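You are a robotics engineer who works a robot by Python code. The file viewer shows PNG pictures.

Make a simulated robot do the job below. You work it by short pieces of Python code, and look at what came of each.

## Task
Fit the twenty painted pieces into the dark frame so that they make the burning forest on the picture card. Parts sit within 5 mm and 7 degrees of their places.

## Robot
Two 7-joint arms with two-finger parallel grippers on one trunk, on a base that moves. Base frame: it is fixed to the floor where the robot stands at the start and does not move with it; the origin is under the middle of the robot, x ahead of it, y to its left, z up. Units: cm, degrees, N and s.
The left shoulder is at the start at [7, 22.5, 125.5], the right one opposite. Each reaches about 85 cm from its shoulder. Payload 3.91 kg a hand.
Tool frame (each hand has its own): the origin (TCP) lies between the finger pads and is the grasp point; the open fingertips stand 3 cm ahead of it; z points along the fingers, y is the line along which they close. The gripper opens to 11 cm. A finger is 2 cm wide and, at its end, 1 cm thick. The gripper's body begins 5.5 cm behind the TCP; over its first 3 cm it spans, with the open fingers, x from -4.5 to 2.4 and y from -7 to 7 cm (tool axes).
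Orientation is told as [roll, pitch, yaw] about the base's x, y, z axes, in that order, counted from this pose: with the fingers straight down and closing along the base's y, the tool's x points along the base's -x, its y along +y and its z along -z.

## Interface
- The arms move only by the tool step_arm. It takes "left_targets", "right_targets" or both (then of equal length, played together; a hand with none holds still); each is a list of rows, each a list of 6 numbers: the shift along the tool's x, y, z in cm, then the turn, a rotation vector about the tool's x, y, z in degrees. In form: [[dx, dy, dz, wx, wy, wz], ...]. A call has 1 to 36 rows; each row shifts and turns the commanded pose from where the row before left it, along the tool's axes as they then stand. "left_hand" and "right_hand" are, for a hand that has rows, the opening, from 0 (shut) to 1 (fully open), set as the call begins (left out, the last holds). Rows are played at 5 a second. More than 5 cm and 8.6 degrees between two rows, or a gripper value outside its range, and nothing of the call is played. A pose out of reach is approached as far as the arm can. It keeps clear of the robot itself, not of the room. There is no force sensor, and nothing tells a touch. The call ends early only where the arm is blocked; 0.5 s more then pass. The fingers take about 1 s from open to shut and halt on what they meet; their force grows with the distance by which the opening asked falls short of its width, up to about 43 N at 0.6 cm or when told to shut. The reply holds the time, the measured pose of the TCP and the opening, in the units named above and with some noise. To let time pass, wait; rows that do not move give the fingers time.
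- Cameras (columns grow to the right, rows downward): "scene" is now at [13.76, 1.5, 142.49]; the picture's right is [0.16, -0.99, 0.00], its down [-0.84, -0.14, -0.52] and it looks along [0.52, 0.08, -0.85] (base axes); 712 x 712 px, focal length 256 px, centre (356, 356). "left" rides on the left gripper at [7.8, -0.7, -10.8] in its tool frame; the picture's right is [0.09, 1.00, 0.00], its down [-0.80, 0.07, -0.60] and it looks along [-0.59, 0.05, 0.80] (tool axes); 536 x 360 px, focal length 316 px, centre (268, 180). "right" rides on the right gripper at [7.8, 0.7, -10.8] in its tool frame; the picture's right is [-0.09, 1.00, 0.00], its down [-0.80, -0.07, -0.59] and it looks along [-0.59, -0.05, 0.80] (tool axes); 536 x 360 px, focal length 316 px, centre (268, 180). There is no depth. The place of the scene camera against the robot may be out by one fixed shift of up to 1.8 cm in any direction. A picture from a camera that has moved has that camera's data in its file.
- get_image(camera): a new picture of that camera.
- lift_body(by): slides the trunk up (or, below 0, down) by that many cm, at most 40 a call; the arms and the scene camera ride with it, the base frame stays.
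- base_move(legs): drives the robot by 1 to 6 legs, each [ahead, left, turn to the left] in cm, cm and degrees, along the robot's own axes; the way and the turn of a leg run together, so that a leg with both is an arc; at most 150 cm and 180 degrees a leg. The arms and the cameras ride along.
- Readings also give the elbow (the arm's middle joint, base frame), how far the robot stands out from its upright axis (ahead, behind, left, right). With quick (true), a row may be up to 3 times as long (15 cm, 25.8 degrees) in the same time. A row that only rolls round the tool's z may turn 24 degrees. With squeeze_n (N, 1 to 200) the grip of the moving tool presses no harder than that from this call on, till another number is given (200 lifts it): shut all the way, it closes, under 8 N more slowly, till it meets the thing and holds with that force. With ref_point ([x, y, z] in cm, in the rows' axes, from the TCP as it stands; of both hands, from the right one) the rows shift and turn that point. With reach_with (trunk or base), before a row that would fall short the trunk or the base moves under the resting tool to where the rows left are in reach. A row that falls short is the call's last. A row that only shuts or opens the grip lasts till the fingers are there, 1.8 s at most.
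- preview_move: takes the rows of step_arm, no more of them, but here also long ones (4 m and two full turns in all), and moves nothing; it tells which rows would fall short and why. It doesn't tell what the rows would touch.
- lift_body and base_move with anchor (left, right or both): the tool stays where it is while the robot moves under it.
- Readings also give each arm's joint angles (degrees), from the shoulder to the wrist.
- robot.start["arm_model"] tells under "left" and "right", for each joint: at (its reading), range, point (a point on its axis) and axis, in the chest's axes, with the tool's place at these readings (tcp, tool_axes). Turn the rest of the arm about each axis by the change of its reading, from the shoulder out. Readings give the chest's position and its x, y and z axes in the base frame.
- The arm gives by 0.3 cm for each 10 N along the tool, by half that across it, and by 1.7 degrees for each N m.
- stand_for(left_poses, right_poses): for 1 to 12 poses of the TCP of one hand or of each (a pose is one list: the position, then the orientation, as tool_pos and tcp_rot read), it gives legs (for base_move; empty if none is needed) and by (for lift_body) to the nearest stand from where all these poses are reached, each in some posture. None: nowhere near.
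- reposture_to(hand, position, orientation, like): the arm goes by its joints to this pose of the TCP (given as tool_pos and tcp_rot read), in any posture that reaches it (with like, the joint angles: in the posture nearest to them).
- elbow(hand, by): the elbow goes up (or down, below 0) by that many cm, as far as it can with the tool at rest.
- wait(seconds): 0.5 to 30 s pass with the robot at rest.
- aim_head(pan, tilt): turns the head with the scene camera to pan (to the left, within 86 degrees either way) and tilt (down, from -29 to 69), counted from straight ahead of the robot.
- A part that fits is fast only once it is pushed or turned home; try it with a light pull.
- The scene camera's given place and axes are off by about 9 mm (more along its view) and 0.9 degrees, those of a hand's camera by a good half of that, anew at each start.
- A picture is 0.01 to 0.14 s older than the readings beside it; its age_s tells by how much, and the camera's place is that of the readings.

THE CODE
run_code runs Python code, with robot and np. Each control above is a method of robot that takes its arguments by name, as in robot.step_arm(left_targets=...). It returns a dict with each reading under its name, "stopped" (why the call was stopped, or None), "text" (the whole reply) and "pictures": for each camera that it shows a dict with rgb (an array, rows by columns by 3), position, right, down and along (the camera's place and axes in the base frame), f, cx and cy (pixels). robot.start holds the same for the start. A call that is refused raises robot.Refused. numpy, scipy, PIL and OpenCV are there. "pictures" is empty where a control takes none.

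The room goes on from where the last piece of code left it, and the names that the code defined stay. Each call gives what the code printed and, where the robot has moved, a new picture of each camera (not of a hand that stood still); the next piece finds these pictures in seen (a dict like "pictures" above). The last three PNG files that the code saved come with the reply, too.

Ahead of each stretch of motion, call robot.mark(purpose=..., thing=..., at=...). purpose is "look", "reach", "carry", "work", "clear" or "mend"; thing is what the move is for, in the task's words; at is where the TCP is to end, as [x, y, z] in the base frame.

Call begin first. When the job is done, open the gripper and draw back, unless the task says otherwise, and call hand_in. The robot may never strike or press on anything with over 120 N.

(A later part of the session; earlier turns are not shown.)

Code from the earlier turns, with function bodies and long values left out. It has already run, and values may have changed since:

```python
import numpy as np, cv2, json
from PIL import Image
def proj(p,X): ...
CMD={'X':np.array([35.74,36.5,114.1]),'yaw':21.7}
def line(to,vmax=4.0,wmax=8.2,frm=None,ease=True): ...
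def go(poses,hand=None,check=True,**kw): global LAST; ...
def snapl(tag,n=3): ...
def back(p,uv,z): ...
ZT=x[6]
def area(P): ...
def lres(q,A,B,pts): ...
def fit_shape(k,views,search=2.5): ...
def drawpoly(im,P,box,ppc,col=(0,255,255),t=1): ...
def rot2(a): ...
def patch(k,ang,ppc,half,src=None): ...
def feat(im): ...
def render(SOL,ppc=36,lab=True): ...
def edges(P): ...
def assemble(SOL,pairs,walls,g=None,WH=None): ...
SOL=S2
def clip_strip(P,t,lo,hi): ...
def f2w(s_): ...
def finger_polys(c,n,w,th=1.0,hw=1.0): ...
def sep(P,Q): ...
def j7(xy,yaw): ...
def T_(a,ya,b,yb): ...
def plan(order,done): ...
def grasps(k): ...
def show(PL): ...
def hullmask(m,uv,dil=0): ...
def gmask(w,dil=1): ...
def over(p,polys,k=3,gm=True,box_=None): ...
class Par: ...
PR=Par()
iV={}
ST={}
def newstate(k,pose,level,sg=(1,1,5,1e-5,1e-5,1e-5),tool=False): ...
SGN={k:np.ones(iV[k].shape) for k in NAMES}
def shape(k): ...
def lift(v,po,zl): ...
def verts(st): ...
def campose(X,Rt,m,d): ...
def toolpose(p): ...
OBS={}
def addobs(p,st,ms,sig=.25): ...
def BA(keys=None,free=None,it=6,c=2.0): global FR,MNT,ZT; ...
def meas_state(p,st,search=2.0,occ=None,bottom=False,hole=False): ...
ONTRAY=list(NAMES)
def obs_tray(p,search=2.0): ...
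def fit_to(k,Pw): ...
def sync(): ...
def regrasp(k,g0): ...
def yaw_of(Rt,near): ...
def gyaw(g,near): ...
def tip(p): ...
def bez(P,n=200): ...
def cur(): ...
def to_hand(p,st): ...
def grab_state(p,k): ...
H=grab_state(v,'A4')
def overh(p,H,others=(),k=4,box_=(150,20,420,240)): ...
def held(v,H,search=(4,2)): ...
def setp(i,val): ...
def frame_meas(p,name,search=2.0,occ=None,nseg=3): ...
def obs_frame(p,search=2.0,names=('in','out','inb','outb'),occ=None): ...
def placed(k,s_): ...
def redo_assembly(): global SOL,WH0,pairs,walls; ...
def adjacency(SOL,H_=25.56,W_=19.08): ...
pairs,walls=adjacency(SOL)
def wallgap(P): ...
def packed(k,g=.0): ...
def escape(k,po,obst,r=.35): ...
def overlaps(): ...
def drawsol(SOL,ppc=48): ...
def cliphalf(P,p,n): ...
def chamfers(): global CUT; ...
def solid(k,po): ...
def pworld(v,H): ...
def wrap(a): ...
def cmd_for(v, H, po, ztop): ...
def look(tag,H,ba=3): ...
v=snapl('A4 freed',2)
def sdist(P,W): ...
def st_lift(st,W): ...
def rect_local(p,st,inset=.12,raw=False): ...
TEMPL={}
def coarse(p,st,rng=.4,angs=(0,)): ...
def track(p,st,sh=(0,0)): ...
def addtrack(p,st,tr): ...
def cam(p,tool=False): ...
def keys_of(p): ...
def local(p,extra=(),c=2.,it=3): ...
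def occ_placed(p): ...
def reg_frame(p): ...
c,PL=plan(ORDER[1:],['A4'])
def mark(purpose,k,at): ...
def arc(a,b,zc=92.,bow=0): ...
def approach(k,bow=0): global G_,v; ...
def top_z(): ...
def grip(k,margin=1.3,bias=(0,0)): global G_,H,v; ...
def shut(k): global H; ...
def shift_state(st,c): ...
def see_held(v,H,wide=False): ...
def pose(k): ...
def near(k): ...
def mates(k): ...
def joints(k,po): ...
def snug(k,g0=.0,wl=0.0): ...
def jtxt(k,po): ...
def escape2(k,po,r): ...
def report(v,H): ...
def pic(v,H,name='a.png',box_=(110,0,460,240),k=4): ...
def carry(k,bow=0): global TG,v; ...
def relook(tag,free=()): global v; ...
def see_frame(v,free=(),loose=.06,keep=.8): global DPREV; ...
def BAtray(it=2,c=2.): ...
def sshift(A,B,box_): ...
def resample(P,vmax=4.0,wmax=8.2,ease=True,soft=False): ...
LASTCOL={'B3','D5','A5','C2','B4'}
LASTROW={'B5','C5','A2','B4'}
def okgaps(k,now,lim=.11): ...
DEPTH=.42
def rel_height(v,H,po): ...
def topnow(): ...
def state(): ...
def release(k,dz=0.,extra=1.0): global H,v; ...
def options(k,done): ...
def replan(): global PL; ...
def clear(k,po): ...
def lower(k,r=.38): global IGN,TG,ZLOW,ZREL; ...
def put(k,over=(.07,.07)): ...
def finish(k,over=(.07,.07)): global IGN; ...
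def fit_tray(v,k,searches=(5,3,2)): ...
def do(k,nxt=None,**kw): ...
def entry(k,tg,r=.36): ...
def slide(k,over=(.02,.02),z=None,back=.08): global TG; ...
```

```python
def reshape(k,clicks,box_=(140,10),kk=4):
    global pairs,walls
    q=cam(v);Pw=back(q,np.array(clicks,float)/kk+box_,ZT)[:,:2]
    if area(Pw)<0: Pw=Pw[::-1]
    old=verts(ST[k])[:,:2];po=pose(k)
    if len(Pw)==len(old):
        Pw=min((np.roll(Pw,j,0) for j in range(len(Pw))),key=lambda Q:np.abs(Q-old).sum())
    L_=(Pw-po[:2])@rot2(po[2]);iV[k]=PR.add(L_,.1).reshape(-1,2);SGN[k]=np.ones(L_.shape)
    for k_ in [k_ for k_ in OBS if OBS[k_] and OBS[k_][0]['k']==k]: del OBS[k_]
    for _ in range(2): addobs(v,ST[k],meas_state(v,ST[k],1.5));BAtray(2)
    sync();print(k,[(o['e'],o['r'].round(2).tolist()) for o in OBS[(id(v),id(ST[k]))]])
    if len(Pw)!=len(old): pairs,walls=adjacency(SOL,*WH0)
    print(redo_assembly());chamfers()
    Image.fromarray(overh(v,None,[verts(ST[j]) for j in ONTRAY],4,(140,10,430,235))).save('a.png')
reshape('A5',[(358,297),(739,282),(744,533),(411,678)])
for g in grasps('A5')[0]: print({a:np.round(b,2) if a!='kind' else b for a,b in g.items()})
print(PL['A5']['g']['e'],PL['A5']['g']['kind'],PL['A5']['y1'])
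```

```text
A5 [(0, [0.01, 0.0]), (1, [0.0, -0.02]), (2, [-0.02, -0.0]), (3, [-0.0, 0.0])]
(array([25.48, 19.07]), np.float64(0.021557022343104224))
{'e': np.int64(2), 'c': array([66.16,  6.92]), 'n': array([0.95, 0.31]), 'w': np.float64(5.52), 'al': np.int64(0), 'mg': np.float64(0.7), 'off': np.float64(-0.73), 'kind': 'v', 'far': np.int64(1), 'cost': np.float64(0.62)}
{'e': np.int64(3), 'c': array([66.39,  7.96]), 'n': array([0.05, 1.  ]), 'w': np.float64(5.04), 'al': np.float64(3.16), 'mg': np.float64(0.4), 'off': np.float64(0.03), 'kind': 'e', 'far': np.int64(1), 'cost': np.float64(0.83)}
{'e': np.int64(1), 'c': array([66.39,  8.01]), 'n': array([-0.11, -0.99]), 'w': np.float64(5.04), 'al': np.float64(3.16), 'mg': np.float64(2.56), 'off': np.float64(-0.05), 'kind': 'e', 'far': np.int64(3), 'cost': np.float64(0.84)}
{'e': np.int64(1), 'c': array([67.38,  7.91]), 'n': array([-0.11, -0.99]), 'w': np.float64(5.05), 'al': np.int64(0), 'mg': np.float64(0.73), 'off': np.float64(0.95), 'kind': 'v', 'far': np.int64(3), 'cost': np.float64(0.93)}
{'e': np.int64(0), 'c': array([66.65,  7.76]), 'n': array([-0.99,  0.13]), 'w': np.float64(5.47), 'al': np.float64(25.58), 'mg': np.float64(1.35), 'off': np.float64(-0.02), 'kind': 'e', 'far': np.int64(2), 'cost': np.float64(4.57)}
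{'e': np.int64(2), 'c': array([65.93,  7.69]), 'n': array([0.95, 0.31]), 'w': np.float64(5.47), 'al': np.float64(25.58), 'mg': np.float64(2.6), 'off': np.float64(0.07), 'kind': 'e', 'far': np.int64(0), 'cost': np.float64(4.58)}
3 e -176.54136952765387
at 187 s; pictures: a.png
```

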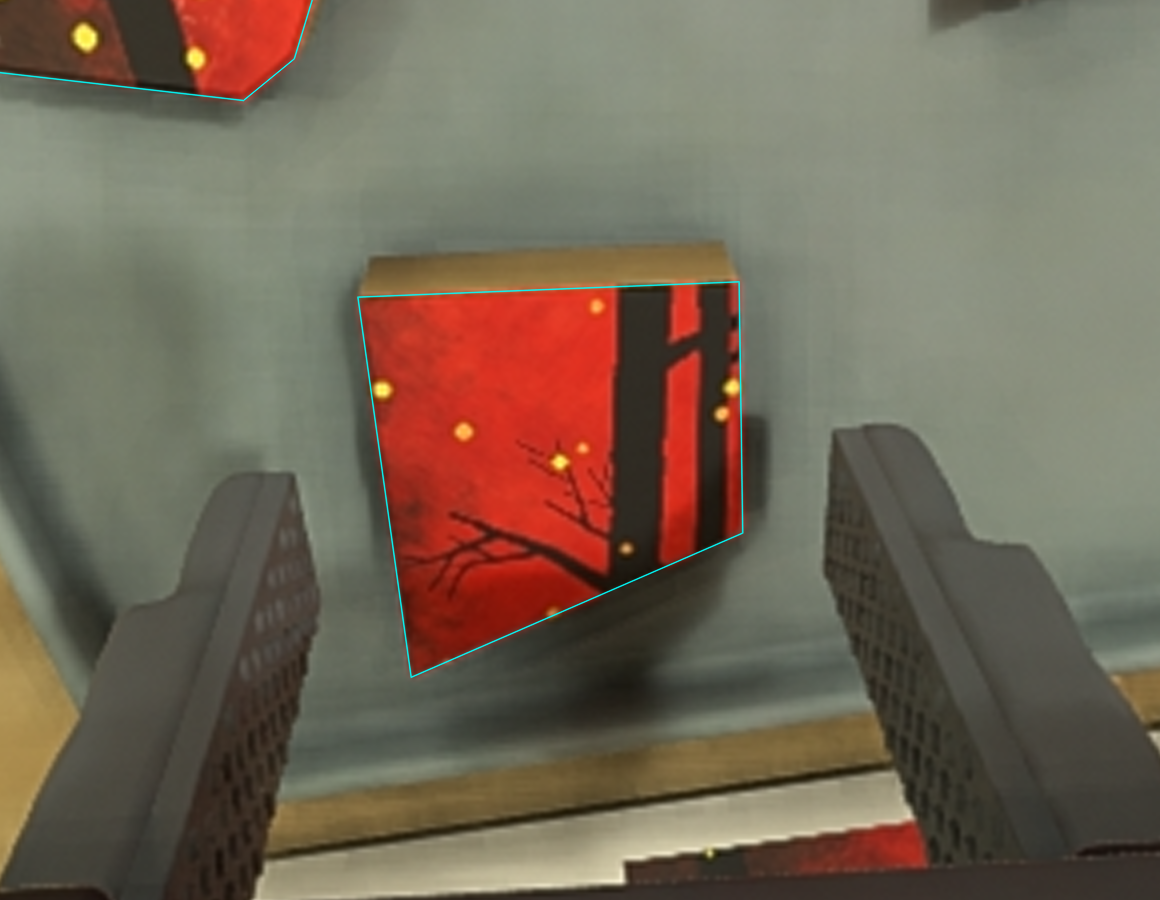

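```python
slide.__defaults__=((.02,.02),None,.04)
def okgaps(k,now,lim=.14):
    g=[np.mean(g) for b,g,Ln in joints(k,now) if b not in('left','near') and Ln>2]
    return max(g)<lim+(.06 if k in LASTCOL|LASTROW else 0) and min(g)>-.12
def grip(k,margin=1.3,bias=(0,0)):
    global v,H,G_
    G_=g=regrasp(k,PL[k]['g']);want=np.r_[g['c']+bias,ZT+3-DEPTH,gyaw(g,CMD['yaw'])];to=want+cur()-tip(v)
    mark('reach',k,want);a=cur();TEMPL[k]=(v,ST[k])
    go(resample(bez([a,np.r_[to[:2],(a[2]+to[2])/2,to[3]],to]),.9),hand=(g['w']+margin)/11)
    v=snapl(k+' down',2);v['gm']=gmask(v['w']);cam(v);PR.sg[v['id']]=[.11,.11,.08,.13,.13,.15]
    c=coarse(v,ST[k],.5);addtrack(v,ST[k],track(v,ST[k],c[1:3]));local(v,c=8);local(v)
    for se in(2,1.5): obs_tray(v,se);BAtray(2)
    sync();ob=OBS[(id(v),id(ST[k]))];e=tip(v)-want
    print(k,'match %.2f'%c[0],'edges',len(ob),'worst',np.round(max([np.abs(o['r']).max() for o in ob]+[0]),2),'d',PR.x[v['id']],'grip error',e)
    if c[0]<.7 or np.abs(e[:2]).max()>.38 or abs(e[2])>.2: 
        Image.fromarray(overh(v,None,[verts(ST[j]) for j in ONTRAY],4,(140,10,430,235))).save('a.png');raise RuntimeError('check')
    shut(k)
do('A5')
```

```text
t 188.6 pos [66.55, 7.99, 84.63] rot [0.2, 0.3, -3.2] err [-0.23 -0.   -0.14] w 6.43 q [82.0, 64.4, -106.2, 76.8, -66.3, 2.0, 128.3] chest z 125.43
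A5 match 0.95 edges 4 worst 0.08 d [-0.19  0.02  0.11 -0.03  0.02  0.07] grip error [-0.05  0.06  0.01  0.  ]
t 190.1 pos [66.59, 7.98, 84.63] rot [0.1, 0.3, -3.2] err [-0.19 -0.01 -0.14] w 4.96 q [81.9, 64.3, -106.1, 76.7, -66.4, 1.9, 128.3] chest z 125.43
width 4.96 expected 5.04
target [  53.95  -10.36 -172.04] packed [  53.98  -10.65 -171.86] entry clear 0.07 D5 [ 0.01 -0.  ] C3 [-0.    0.03] left [0.17 0.16]
t 196.0 pos [53.48, -10.35, 87.86] rot [0.1, -0.4, -175.3] err [-0.38  0.04 -0.08] w 4.96 q [87.7, 101.7, -109.4, 94.3, -68.4, -1.1, -80.6] chest z 125.5
   in hand (np.float32(0.9520287), np.float64(0.0), np.float64(0.041666666666666664), np.float64(0.0))
   seen {'B1': (14, 0.08), 'D3': (26, 0.08), 'D5': (18, 0.07), 'B2': (13, 0.03), 'C1': (39, 0.05), 'C3': (40, 0.09)} moved {} frame [0.1 0.2] d [ 0.08 -0.1  -0.06  0.11 -0.02 -0.07]
   A5 above [  53.49  -10.22 -172.18] top 85.19..85.27 tips 84.80 clear -0.01 | D5 [0.47 0.45] C3 [0.18 0.2 ] left [ 0.01 -0.01] | hand [ 0.03 -0.23  3.19 -2.57  0.28 -0.19]
lower by [ 0.2   0.11 -1.25  0.17] entry clear 0.25 aim [  53.69  -10.11 -172.01] z 83.97 83.69
t 197.0 pos [53.87, -10.43, 86.44] rot [0.1, -0.3, -175.3] err [-0.19 -0.15 -0.25] w 4.96 q [86.5, 99.9, -111.0, 92.8, -65.6, -0.6, -80.2] chest z 125.5
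   seen {'B1': (13, 0.08), 'D3': (32, 0.07), 'D5': (28, 0.08), 'B2': (7, 0.07), 'C1': (39, 0.04), 'C3': (35, 0.04)} moved {} frame [0.2 0.1] d [ 0.05  0.07  0.09  0.18 -0.1  -0.1 ]
   A5 low [  53.86  -10.13 -172.21] top 83.93..84.00 tips 83.53 clear 0.07 | D5 [0.11 0.07] C3 [0.24 0.25] left [-0.06 -0.09] | hand [ 0.03 -0.23  3.19 -2.57  0.28 -0.19]
slide by [ 0.14 -0.4  -0.27  0.25] extra [ 0.07 -0.19]
t 198.0 pos [53.87, -10.82, 86.27] rot [-0.1, -0.2, -174.9] err [-0.29 -0.17 -0.15] w 4.96 q [86.0, 99.8, -111.2, 92.0, -65.1, -0.2, -81.3] chest z 125.51
   seen {'B1': (15, 0.06), 'D3': (28, 0.05), 'D5': (29, 0.06), 'B2': (11, 0.09), 'C1': (42, 0.05), 'C3': (32, 0.09)} moved {'C3': [0.03, -0.21, 0.45]} frame [0.1 0.1] d [-0.01  0.04 -0.01  0.04 -0.02 -0.07]
   A5 slid [  53.8   -10.55 -171.78] top 83.66..83.73 tips 83.26 clear 0.04 | D5 [0.16 0.16] C3 [0.04 0.05] left [0.34 0.36] | hand [ 0.03 -0.23  3.2  -2.57  0.3  -0.17]
t 199.1 pos [53.89, -10.81, 86.28] rot [0.0, -0.4, -174.8] err [-0.27 -0.16 -0.14] w 5.98 q [86.0, 99.7, -111.2, 91.9, -65.1, -0.1, -81.3] chest z 125.5
   seen {'B1': (16, 0.08), 'D3': (28, 0.03), 'D5': (29, 0.06), 'B2': (11, 0.05), 'C1': (41, 0.06), 'C3': (26, 0.07)} moved {} frame [0.1 0. ] d [-0.01  0.05 -0.02  0.09 -0.05 -0.12]
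   A5 laid [  53.81  -10.53 -171.94] match 0.96 shift on release [ 0.    0.02 -0.16] dz,tilt [0.03 0.07 0.1 ] | D5 [0.16 0.14] C3 [0.06 0.06] left [0.32 0.33]
D3 vs packed [-0.08  0.1  -0.56] D5 [0.16 0.11] B1 [0.04 0.06] C3 [0.11 0.07] C4 [0.02 0.01] D2 [0.12 0.08]
D5 vs packed [-0.03  0.25 -0.04] A5 [0.14 0.16] B3 [0.01 0.04] D3 [0.11 0.16] left [0.21 0.19]
B2 vs packed [-0.06 -0.01 -0.36] E [0.04 0.03] C1 [0.03 0.03] right [-0.   -0.03]
C1 vs packed [-0.12  0.05 -0.15] C3 [0.03 0.01] B1 [0.   0.06] B2 [0.03 0.03]
C3 vs packed [-0.16  0.06 -0.17] D3 [0.07 0.11] A5 [0.06 0.06] C1 [0.01 0.03]
A5 vs packed [-0.18  0.12 -0.08] D5 [0.16 0.14] C3 [0.06 0.06] left [0.32 0.33]
at 199 s; pictures: scene, right, b.png, a.png
```

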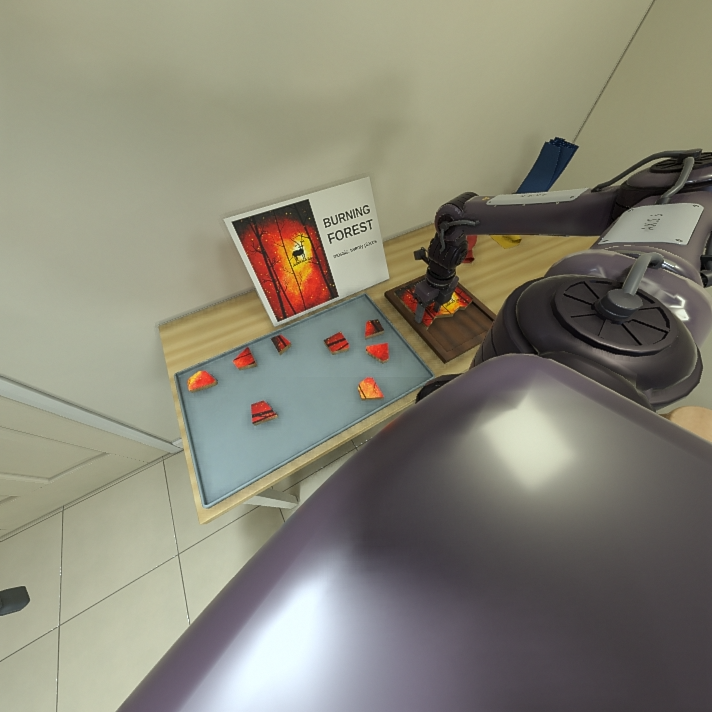

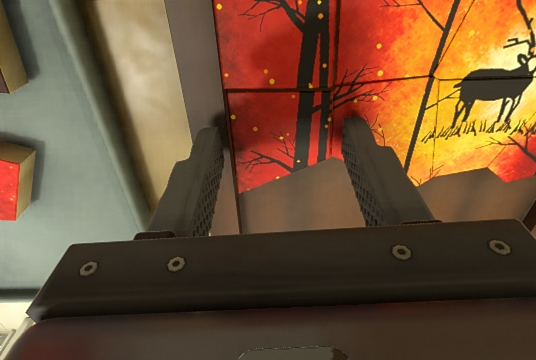

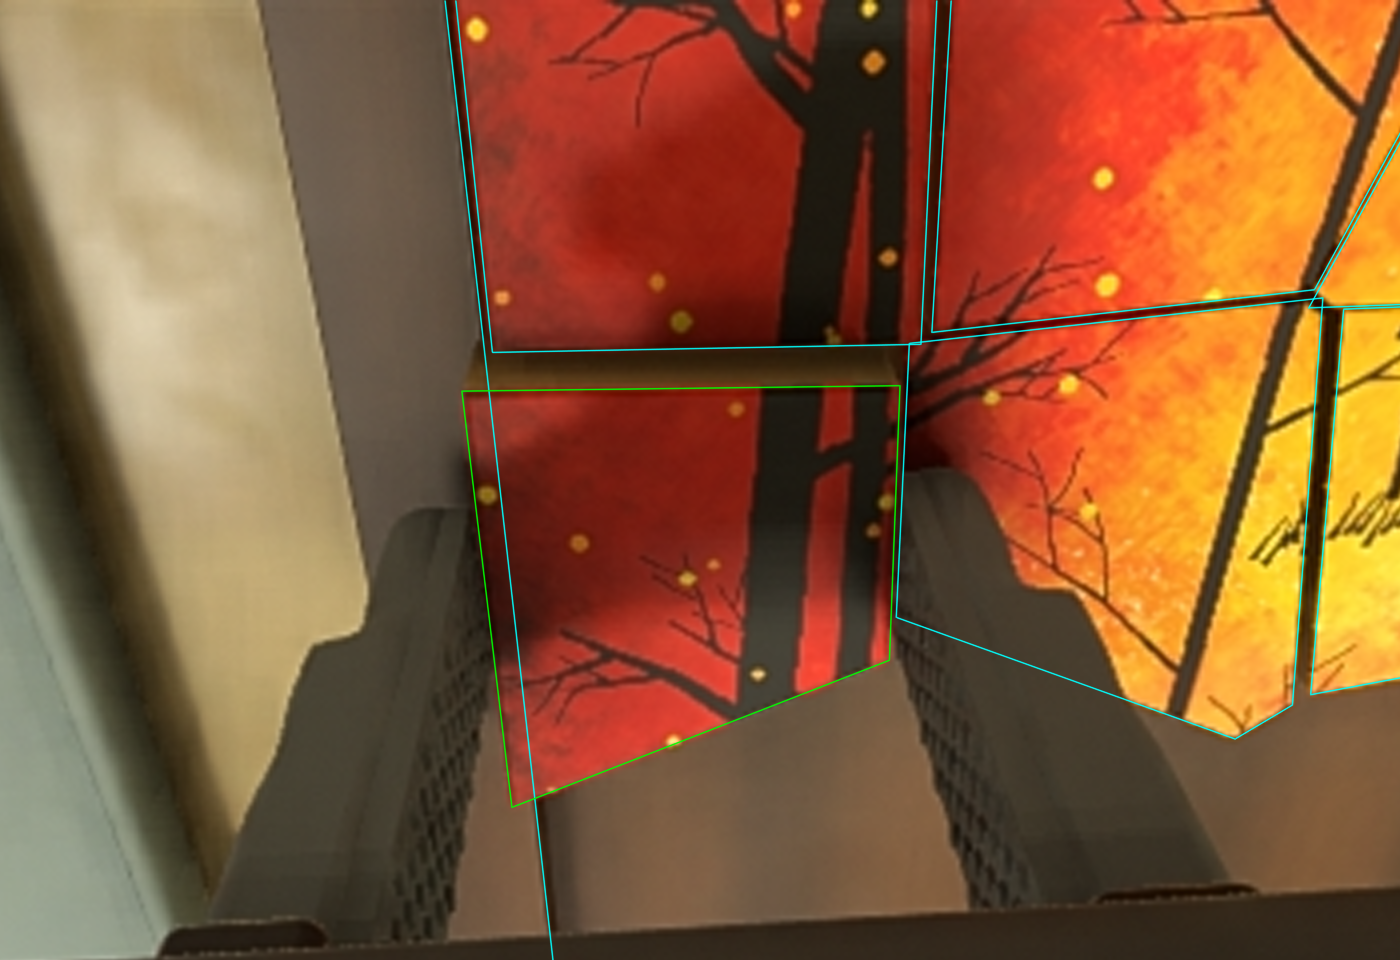

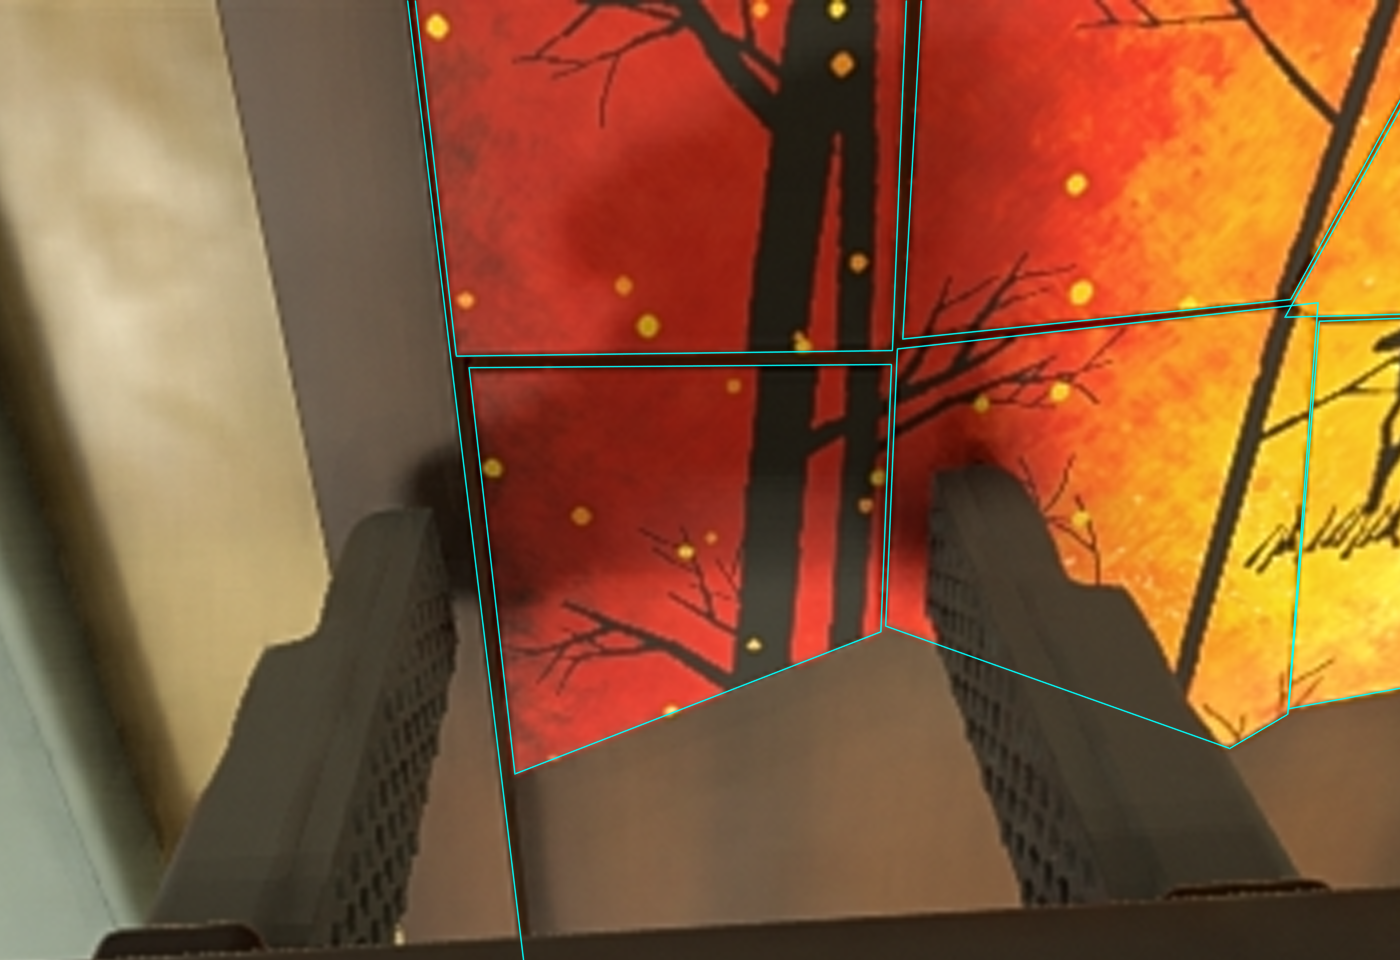

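```python
show(replan());approach('A3')
```

```text
A3 e0 v3 w 5.62 al 0 off -0.50 yaw -68 -> -251 DROP clear 5.3
A1 e0 v5 w 5.88 al 0 off -0.29 yaw -159 -> -163 DROP clear 4.9
D4 e0 v3 w 5.68 al 0 off 0.04 yaw -115 -> -291 DROP clear 4.5
C2 e2 e0 w 4.92 al 2 off -0.01 yaw -278 -> -179 DROP clear 9.0
B5 e4 v1 w 5.39 al 0 off 0.60 yaw -214 -> -205 free clear 3.6
C5 e0 v3 w 5.69 al 0 off 0.05 yaw -156 -> -152 DROP clear 6.5
A2 e2 v1 w 5.79 al 0 off -0.30 yaw -241 -> -332 DROP clear 9.0
B4 e4 e2 w 5.58 al 5 off 0.03 yaw -355 -> -268 DROP clear 9.0
t 203.7 pos [66.32, 31.46, 87.15] rot [-0.2, 0.1, -68.6] err [-0.34 -0.14 -0.07] w 7.25 q [89.8, 32.6, -114.0, 71.5, -66.9, 7.2, -139.3] chest z 125.64
A3 edges 4 of 4 worst 0.08 d [ 0.07  0.03 -0.05  0.01  0.    0.03]
at 204 s; pictures: scene, right, a.png
```

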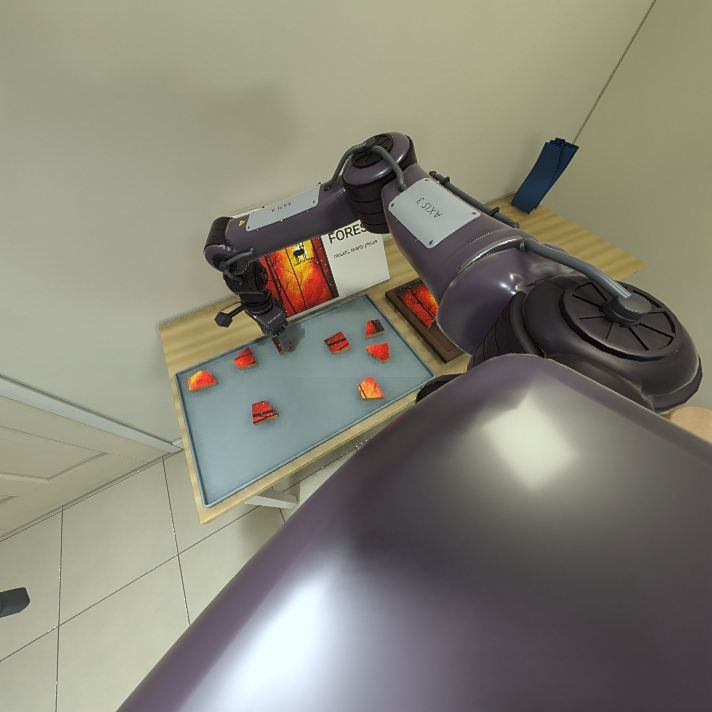

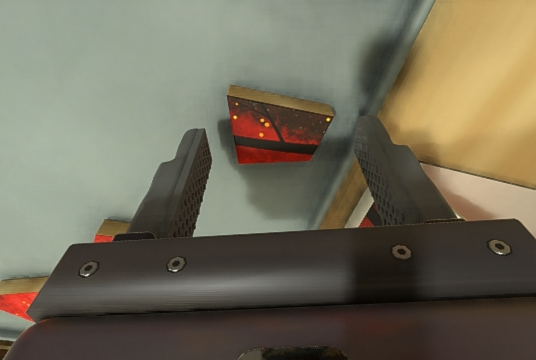

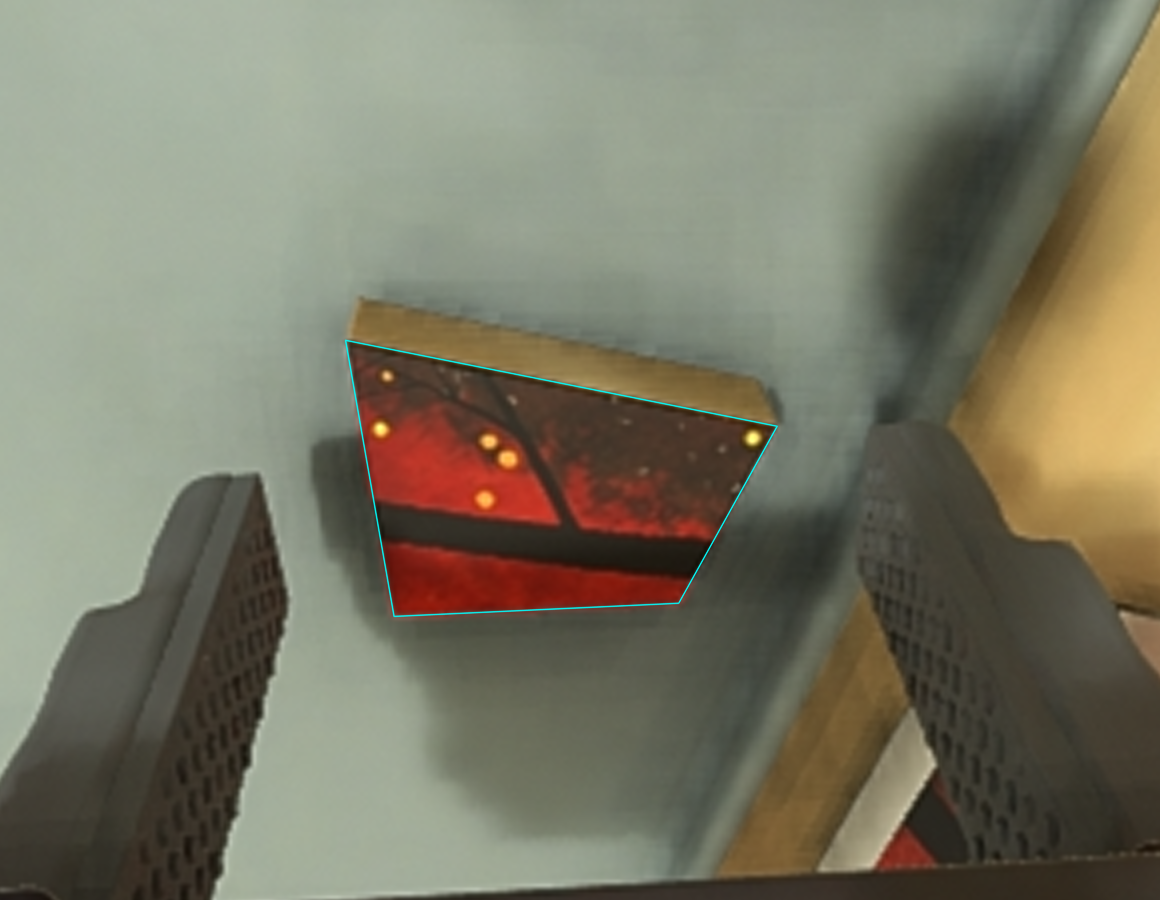

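```python
grip('A3',.95,(-.08,0));carry('A3');ok=put('A3',(.07,.03));state()
```

```text
t 205.0 pos [66.52, 31.22, 84.72] rot [-0.3, 0.0, -68.7] err [-0.22 -0.24 -0.14] w 6.66 q [87.1, 31.3, -114.8, 68.5, -64.5, 7.0, -140.3] chest z 125.64
A3 match 0.96 edges 4 worst 0.11 d [ 0.02  0.1  -0.04  0.01  0.01  0.04] grip error [ 0.07 -0.04 -0.06 -0.2 ]
t 206.6 pos [66.53, 31.24, 84.72] rot [-0.3, 0.2, -68.7] err [-0.21 -0.22 -0.14] w 5.57 q [87.1, 31.4, -114.7, 68.6, -64.4, 7.0, -140.4] chest z 125.64
width 5.57 expected 5.62
target [ 49.53 -25.9  177.01] packed [ 49.59 -25.89 177.11] entry clear 0.28 B2 [-0.    0.02] right [ 0.01 -0.  ]
t 213.0 pos [48.52, -26.22, 87.88] rot [0.1, 0.0, 108.3] err [-0.4  -0.2  -0.01] w 5.57 q [80.2, 107.7, -108.2, 73.3, -64.2, 10.5, -28.8] chest z 125.56
   in hand (np.float32(0.93399966), np.float64(0.0), np.float64(-0.125), np.float64(0.0))
   seen {'D2': (28, 0.09), 'C4': (24, 0.05), 'B3': (25, 0.14), 'E': (47, 0.04), 'B1': (46, 0.05), 'D3': (34, 0.04), 'B2': (39, 0.06), 'C1': (21, 0.07)} moved {} frame [0.5 0.4 0.2 0.2 0.2 0.  0.9 0.9] d [-0.03 -0.01 -0.16  0.16 -0.16 -0.08]
   A3 above [ 48.84 -25.54 177.14] top 85.20..85.24 tips 84.72 clear 0.39 | B2 [0.54 0.57] right [0.39 0.39] | hand [ 0.55 -0.54 68.92 -2.5   0.27  0.28]
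lower by [ 0.3  -0.06 -1.46 -0.11] entry clear 0.28 aim [ 49.14 -25.6  177.03] z 83.77 83.77
t 214.3 pos [48.82, -26.06, 86.26] rot [0.1, -0.1, 108.3] err [-0.4   0.02 -0.17] w 5.57 q [79.8, 105.6, -111.4, 71.8, -60.8, 11.9, -27.6] chest z 125.56
   seen {'D2': (18, 0.05), 'C4': (18, 0.06), 'B3': (10, 0.05), 'E': (47, 0.04), 'B1': (46, 0.04), 'D3': (15, 0.03), 'B2': (33, 0.07), 'C1': (15, 0.03)} moved {} frame [0.2 0.2 0.1 0.1 0.1 1.  0.9] d [ 0.03 -0.14 -0.08  0.08 -0.18 -0.07]
   A3 low [ 49.19 -25.5  177.15] top 83.66..83.71 tips 83.18 clear 0.20 | B2 [0.2  0.23] right [0.41 0.41] | hand [ 0.55 -0.54 68.92 -2.5   0.26  0.29]
slide by [ 0.39 -0.41  0.08 -0.11] extra [ 0.07 -0.03]
t 215.6 pos [49.19, -26.52, 86.5] rot [0.1, -0.1, 108.3] err [-0.38 -0.07 -0.  ] w 5.57 q [79.5, 104.8, -111.1, 70.2, -61.0, 12.7, -28.3] chest z 125.56
   seen {'D2': (22, 0.05), 'C4': (18, 0.06), 'B3': (12, 0.13), 'E': (47, 0.04), 'B1': (44, 0.05), 'D3': (12, 0.06), 'B2': (25, 0.1), 'C1': (8, 0.13)} moved {} frame [0.2 0.1 0.1 0.1 0.1 0.9] d [-0.07 -0.13 -0.16  0.1  -0.16 -0.06]
   A3 slid [ 49.46 -25.96 177.18] top 83.82..83.87 tips 83.34 clear -0.05 | B2 [0.09 0.11] right [-0.05 -0.04] | hand [ 0.55 -0.54 68.93 -2.5   0.28  0.29]
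t 216.8 pos [49.23, -26.52, 86.48] rot [0.2, -0.1, 108.3] err [-0.34 -0.07 -0.02] w 6.55 q [79.5, 104.7, -111.1, 70.0, -61.1, 12.8, -28.3] chest z 125.56
   seen {'D2': (24, 0.07), 'C4': (18, 0.08), 'B3': (12, 0.11), 'E': (45, 0.04), 'B1': (46, 0.04), 'D3': (11, 0.04), 'B2': (21, 0.08)} moved {} frame [0.2 0.1 0.1 0.1 0.1 0.5] d [-0.08 -0.14 -0.16  0.13 -0.19 -0.07]
   A3 laid [ 49.37 -25.8  177.99] match 0.94 shift on release [-0.09  0.16  0.81] dz,tilt [-0.   -0.17  0.12] | B2 [0.1  0.18] right [0.07 0.16]
D5 vs packed [-0.03  0.24 -0.08] A5 [0.16 0.16] B3 [0.03 0.05] D3 [0.11 0.15] left [0.22 0.2 ]
B2 vs packed [-0.04 -0.02 -0.17] E [0.01 0.01] C1 [0.02 0.04] A3 [0.18 0.09] right [-0.02 -0.03]
C1 vs packed [-0.11  0.04 -0.15] C3 [0.04 0.02] B1 [0.   0.05] B2 [0.04 0.02]
C3 vs packed [-0.17  0.05 -0.22] D3 [0.09 0.12] A5 [0.05 0.04] C1 [0.02 0.04]
A5 vs packed [-0.18  0.1   0.08] D5 [0.16 0.16] C3 [0.04 0.05] left [0.34 0.36]
A3 vs packed [-0.22  0.1   0.88] B2 [0.1  0.18] right [0.07 0.16]
at 217 s; pictures: scene, right, b.png, a.png
```

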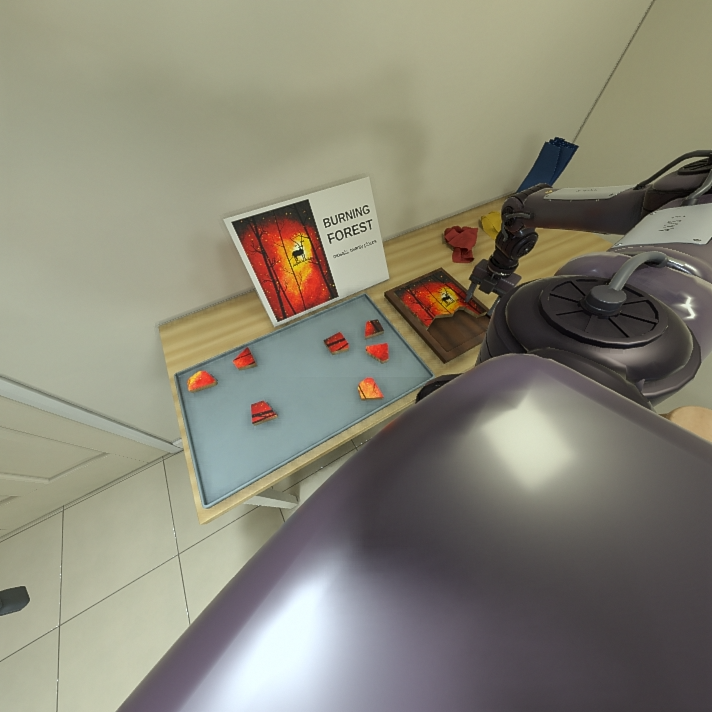

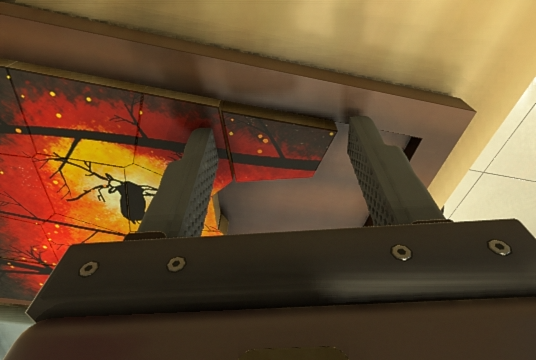

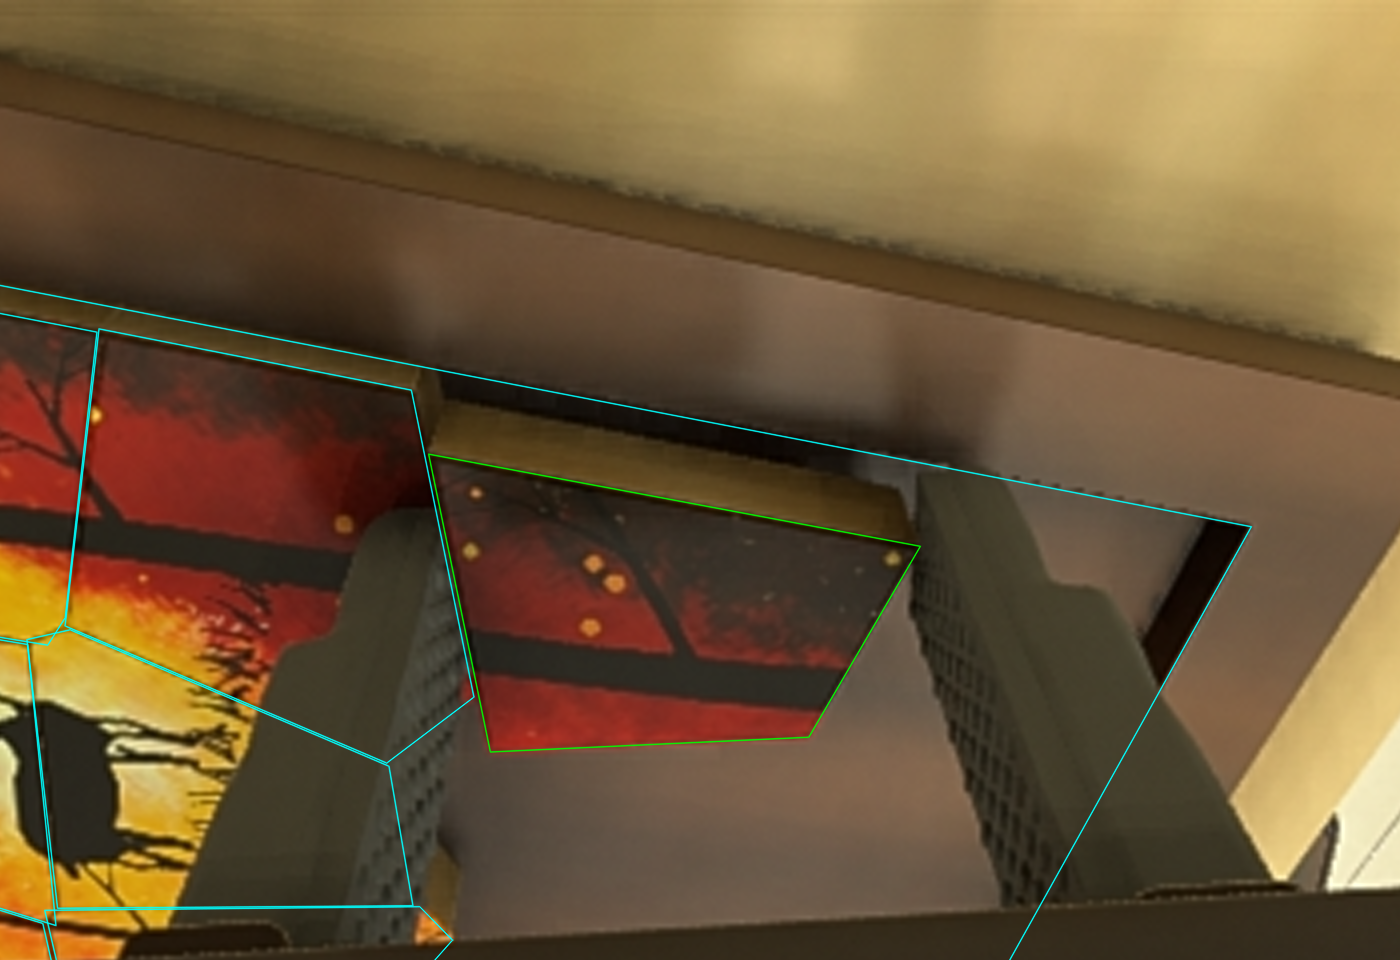

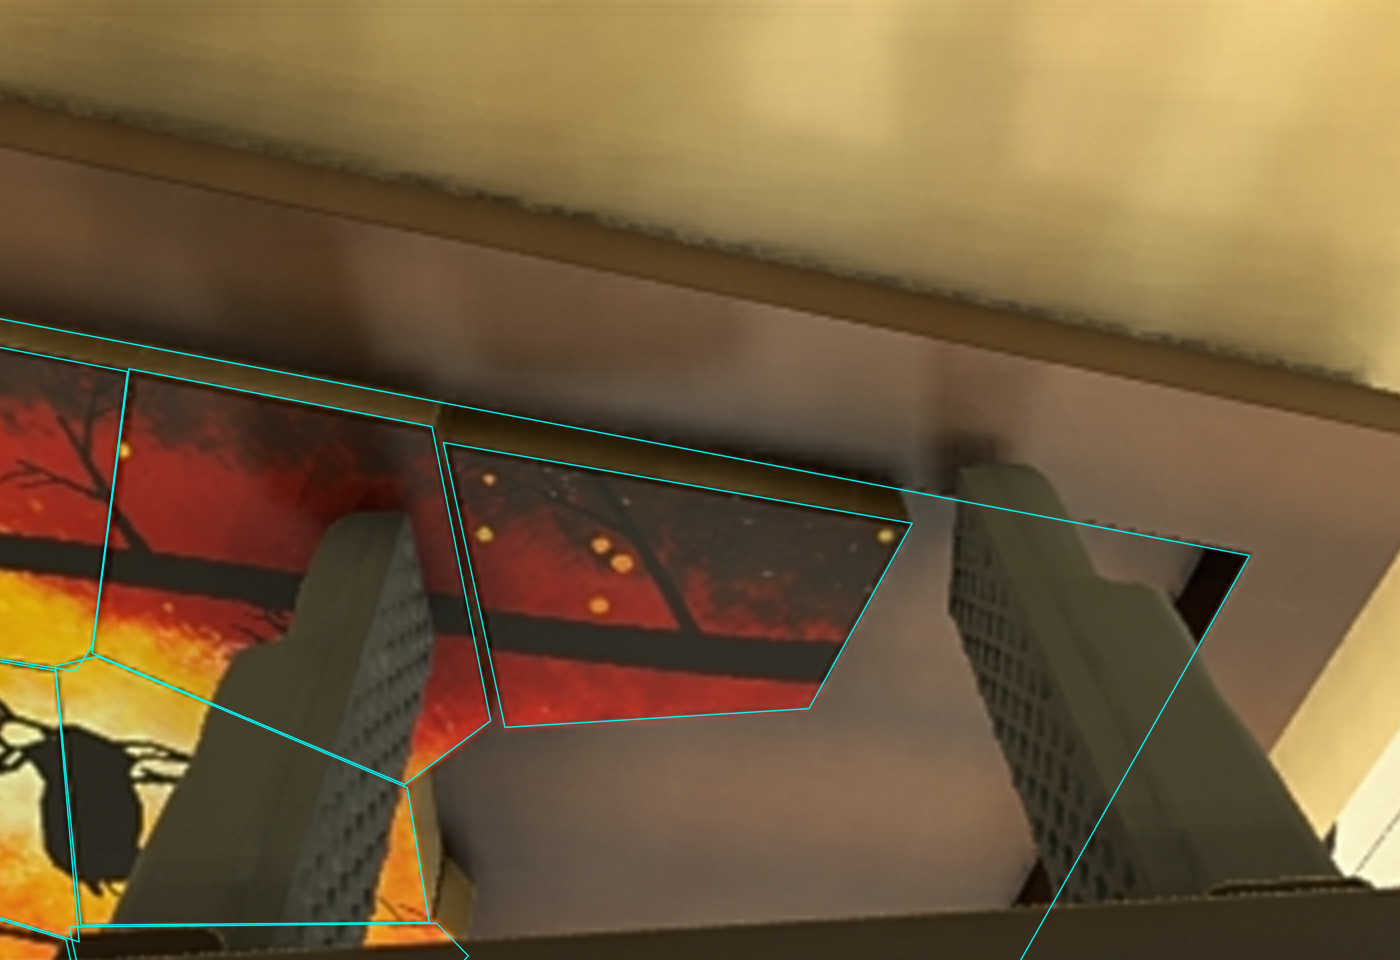

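```python
_rh=rel_height
def rel_height(v,H,po):
    z=_rh(v,H,po);return z-.04 if z>83.4 else z
replan();approach('A1')
```

```text
t 222.1 pos [64.5, 53.95, 87.07] rot [0.0, -0.4, -159.7] err [-0.08  0.28 -0.15] w 7.47 q [84.5, -17.7, -144.1, 22.0, -58.1, 44.4, -33.0] chest z 125.48
A1 edges 3 of 6 worst 0.09 d [ 0.18 -0.02  0.07  0.03  0.02  0.1 ]
at 222 s; pictures: scene, right, a.png
```

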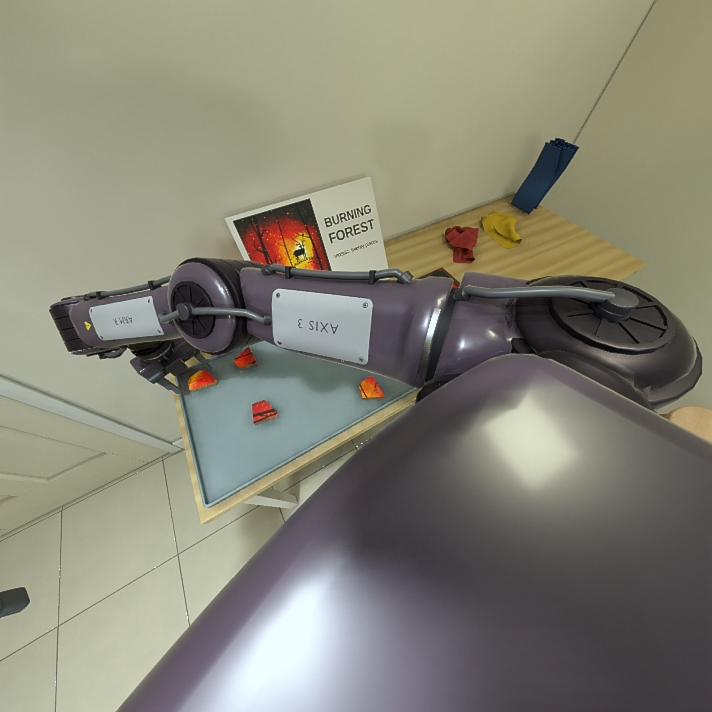

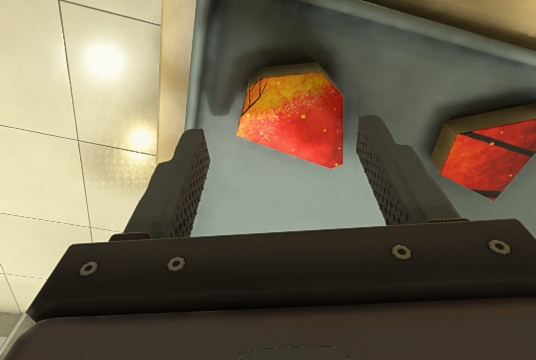

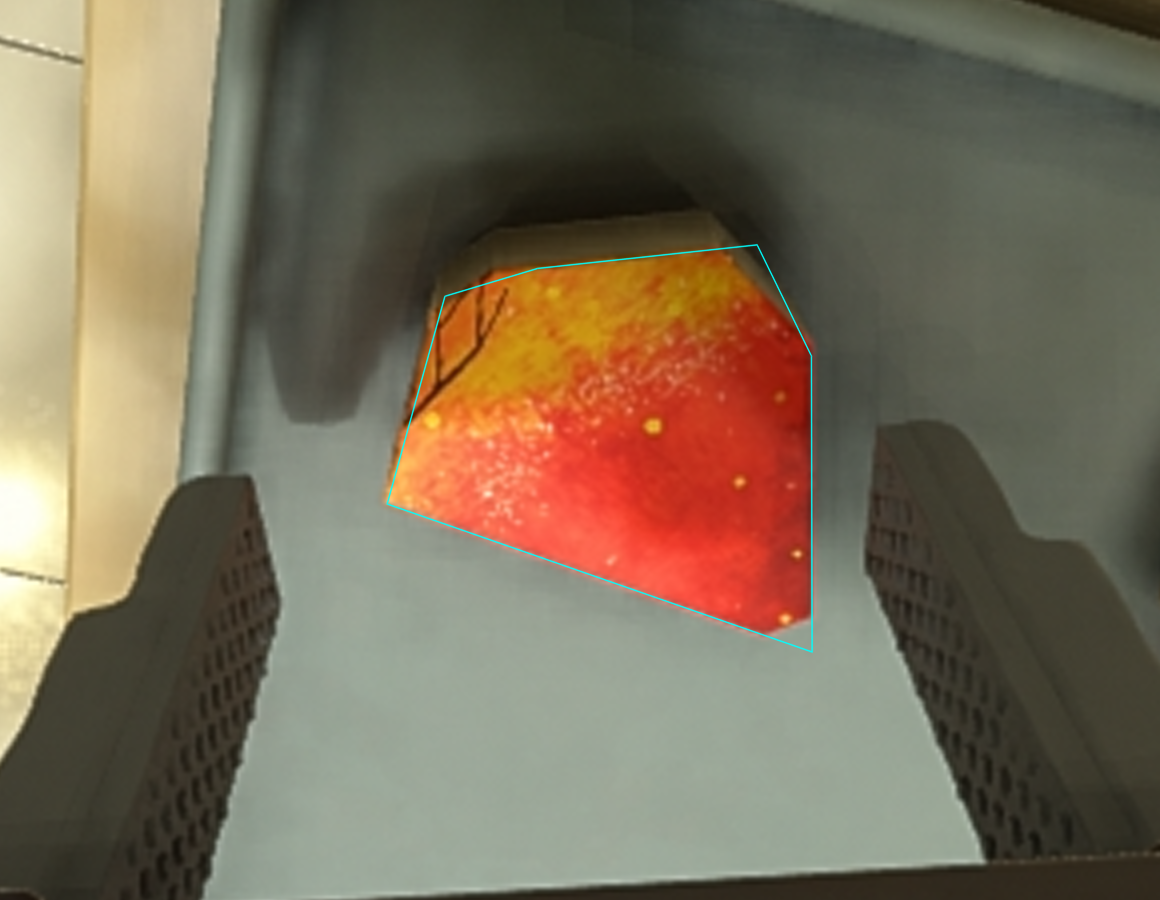

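```python
print(CMD, cur())
print(PL['A1'])
```

```text
{'X': array([64.58, 53.67, 87.22]), 'yaw': -159.4561970716735} [  64.58   53.67   87.22 -159.46]
{'g': {'e': 0, 'c': array([64.46, 53.42]), 'n': array([ 0.35, -0.94]), 'w': np.float64(5.884419640081052), 'al': 0, 'mg': np.float64(0.7096494135235787), 'off': np.float64(-0.2855506208486389), 'kind': 'v', 'far': 5, 'cost': np.float64(0.152589504632425)}, 'y0': np.float64(-159.4561970716735), 'y1': np.float64(-163.48267192871617), 'pc': array([ 48.98, -20.92]), 'free': np.False_, 'cl': np.float64(4.922229594408822)}
at 222 s; pictures: none, as the robot has not moved
```

```python
Image.fromarray(overh(v,None,[verts(ST[j]) for j in ONTRAY],4,(140,10,430,235))).save('a.png')
Image.fromarray(overh(v,None,[],4,(140,10,430,235))).save('b.png')
q=cam(v);print(((proj(q,verts(ST['A1']))-(140,10))*4).round())
```

```text
[[812. 652.]
 [811. 356.]
 [757. 245.]
 [538. 268.]
 [445. 296.]
 [387. 504.]]
at 222 s; pictures: a.png, b.png
```

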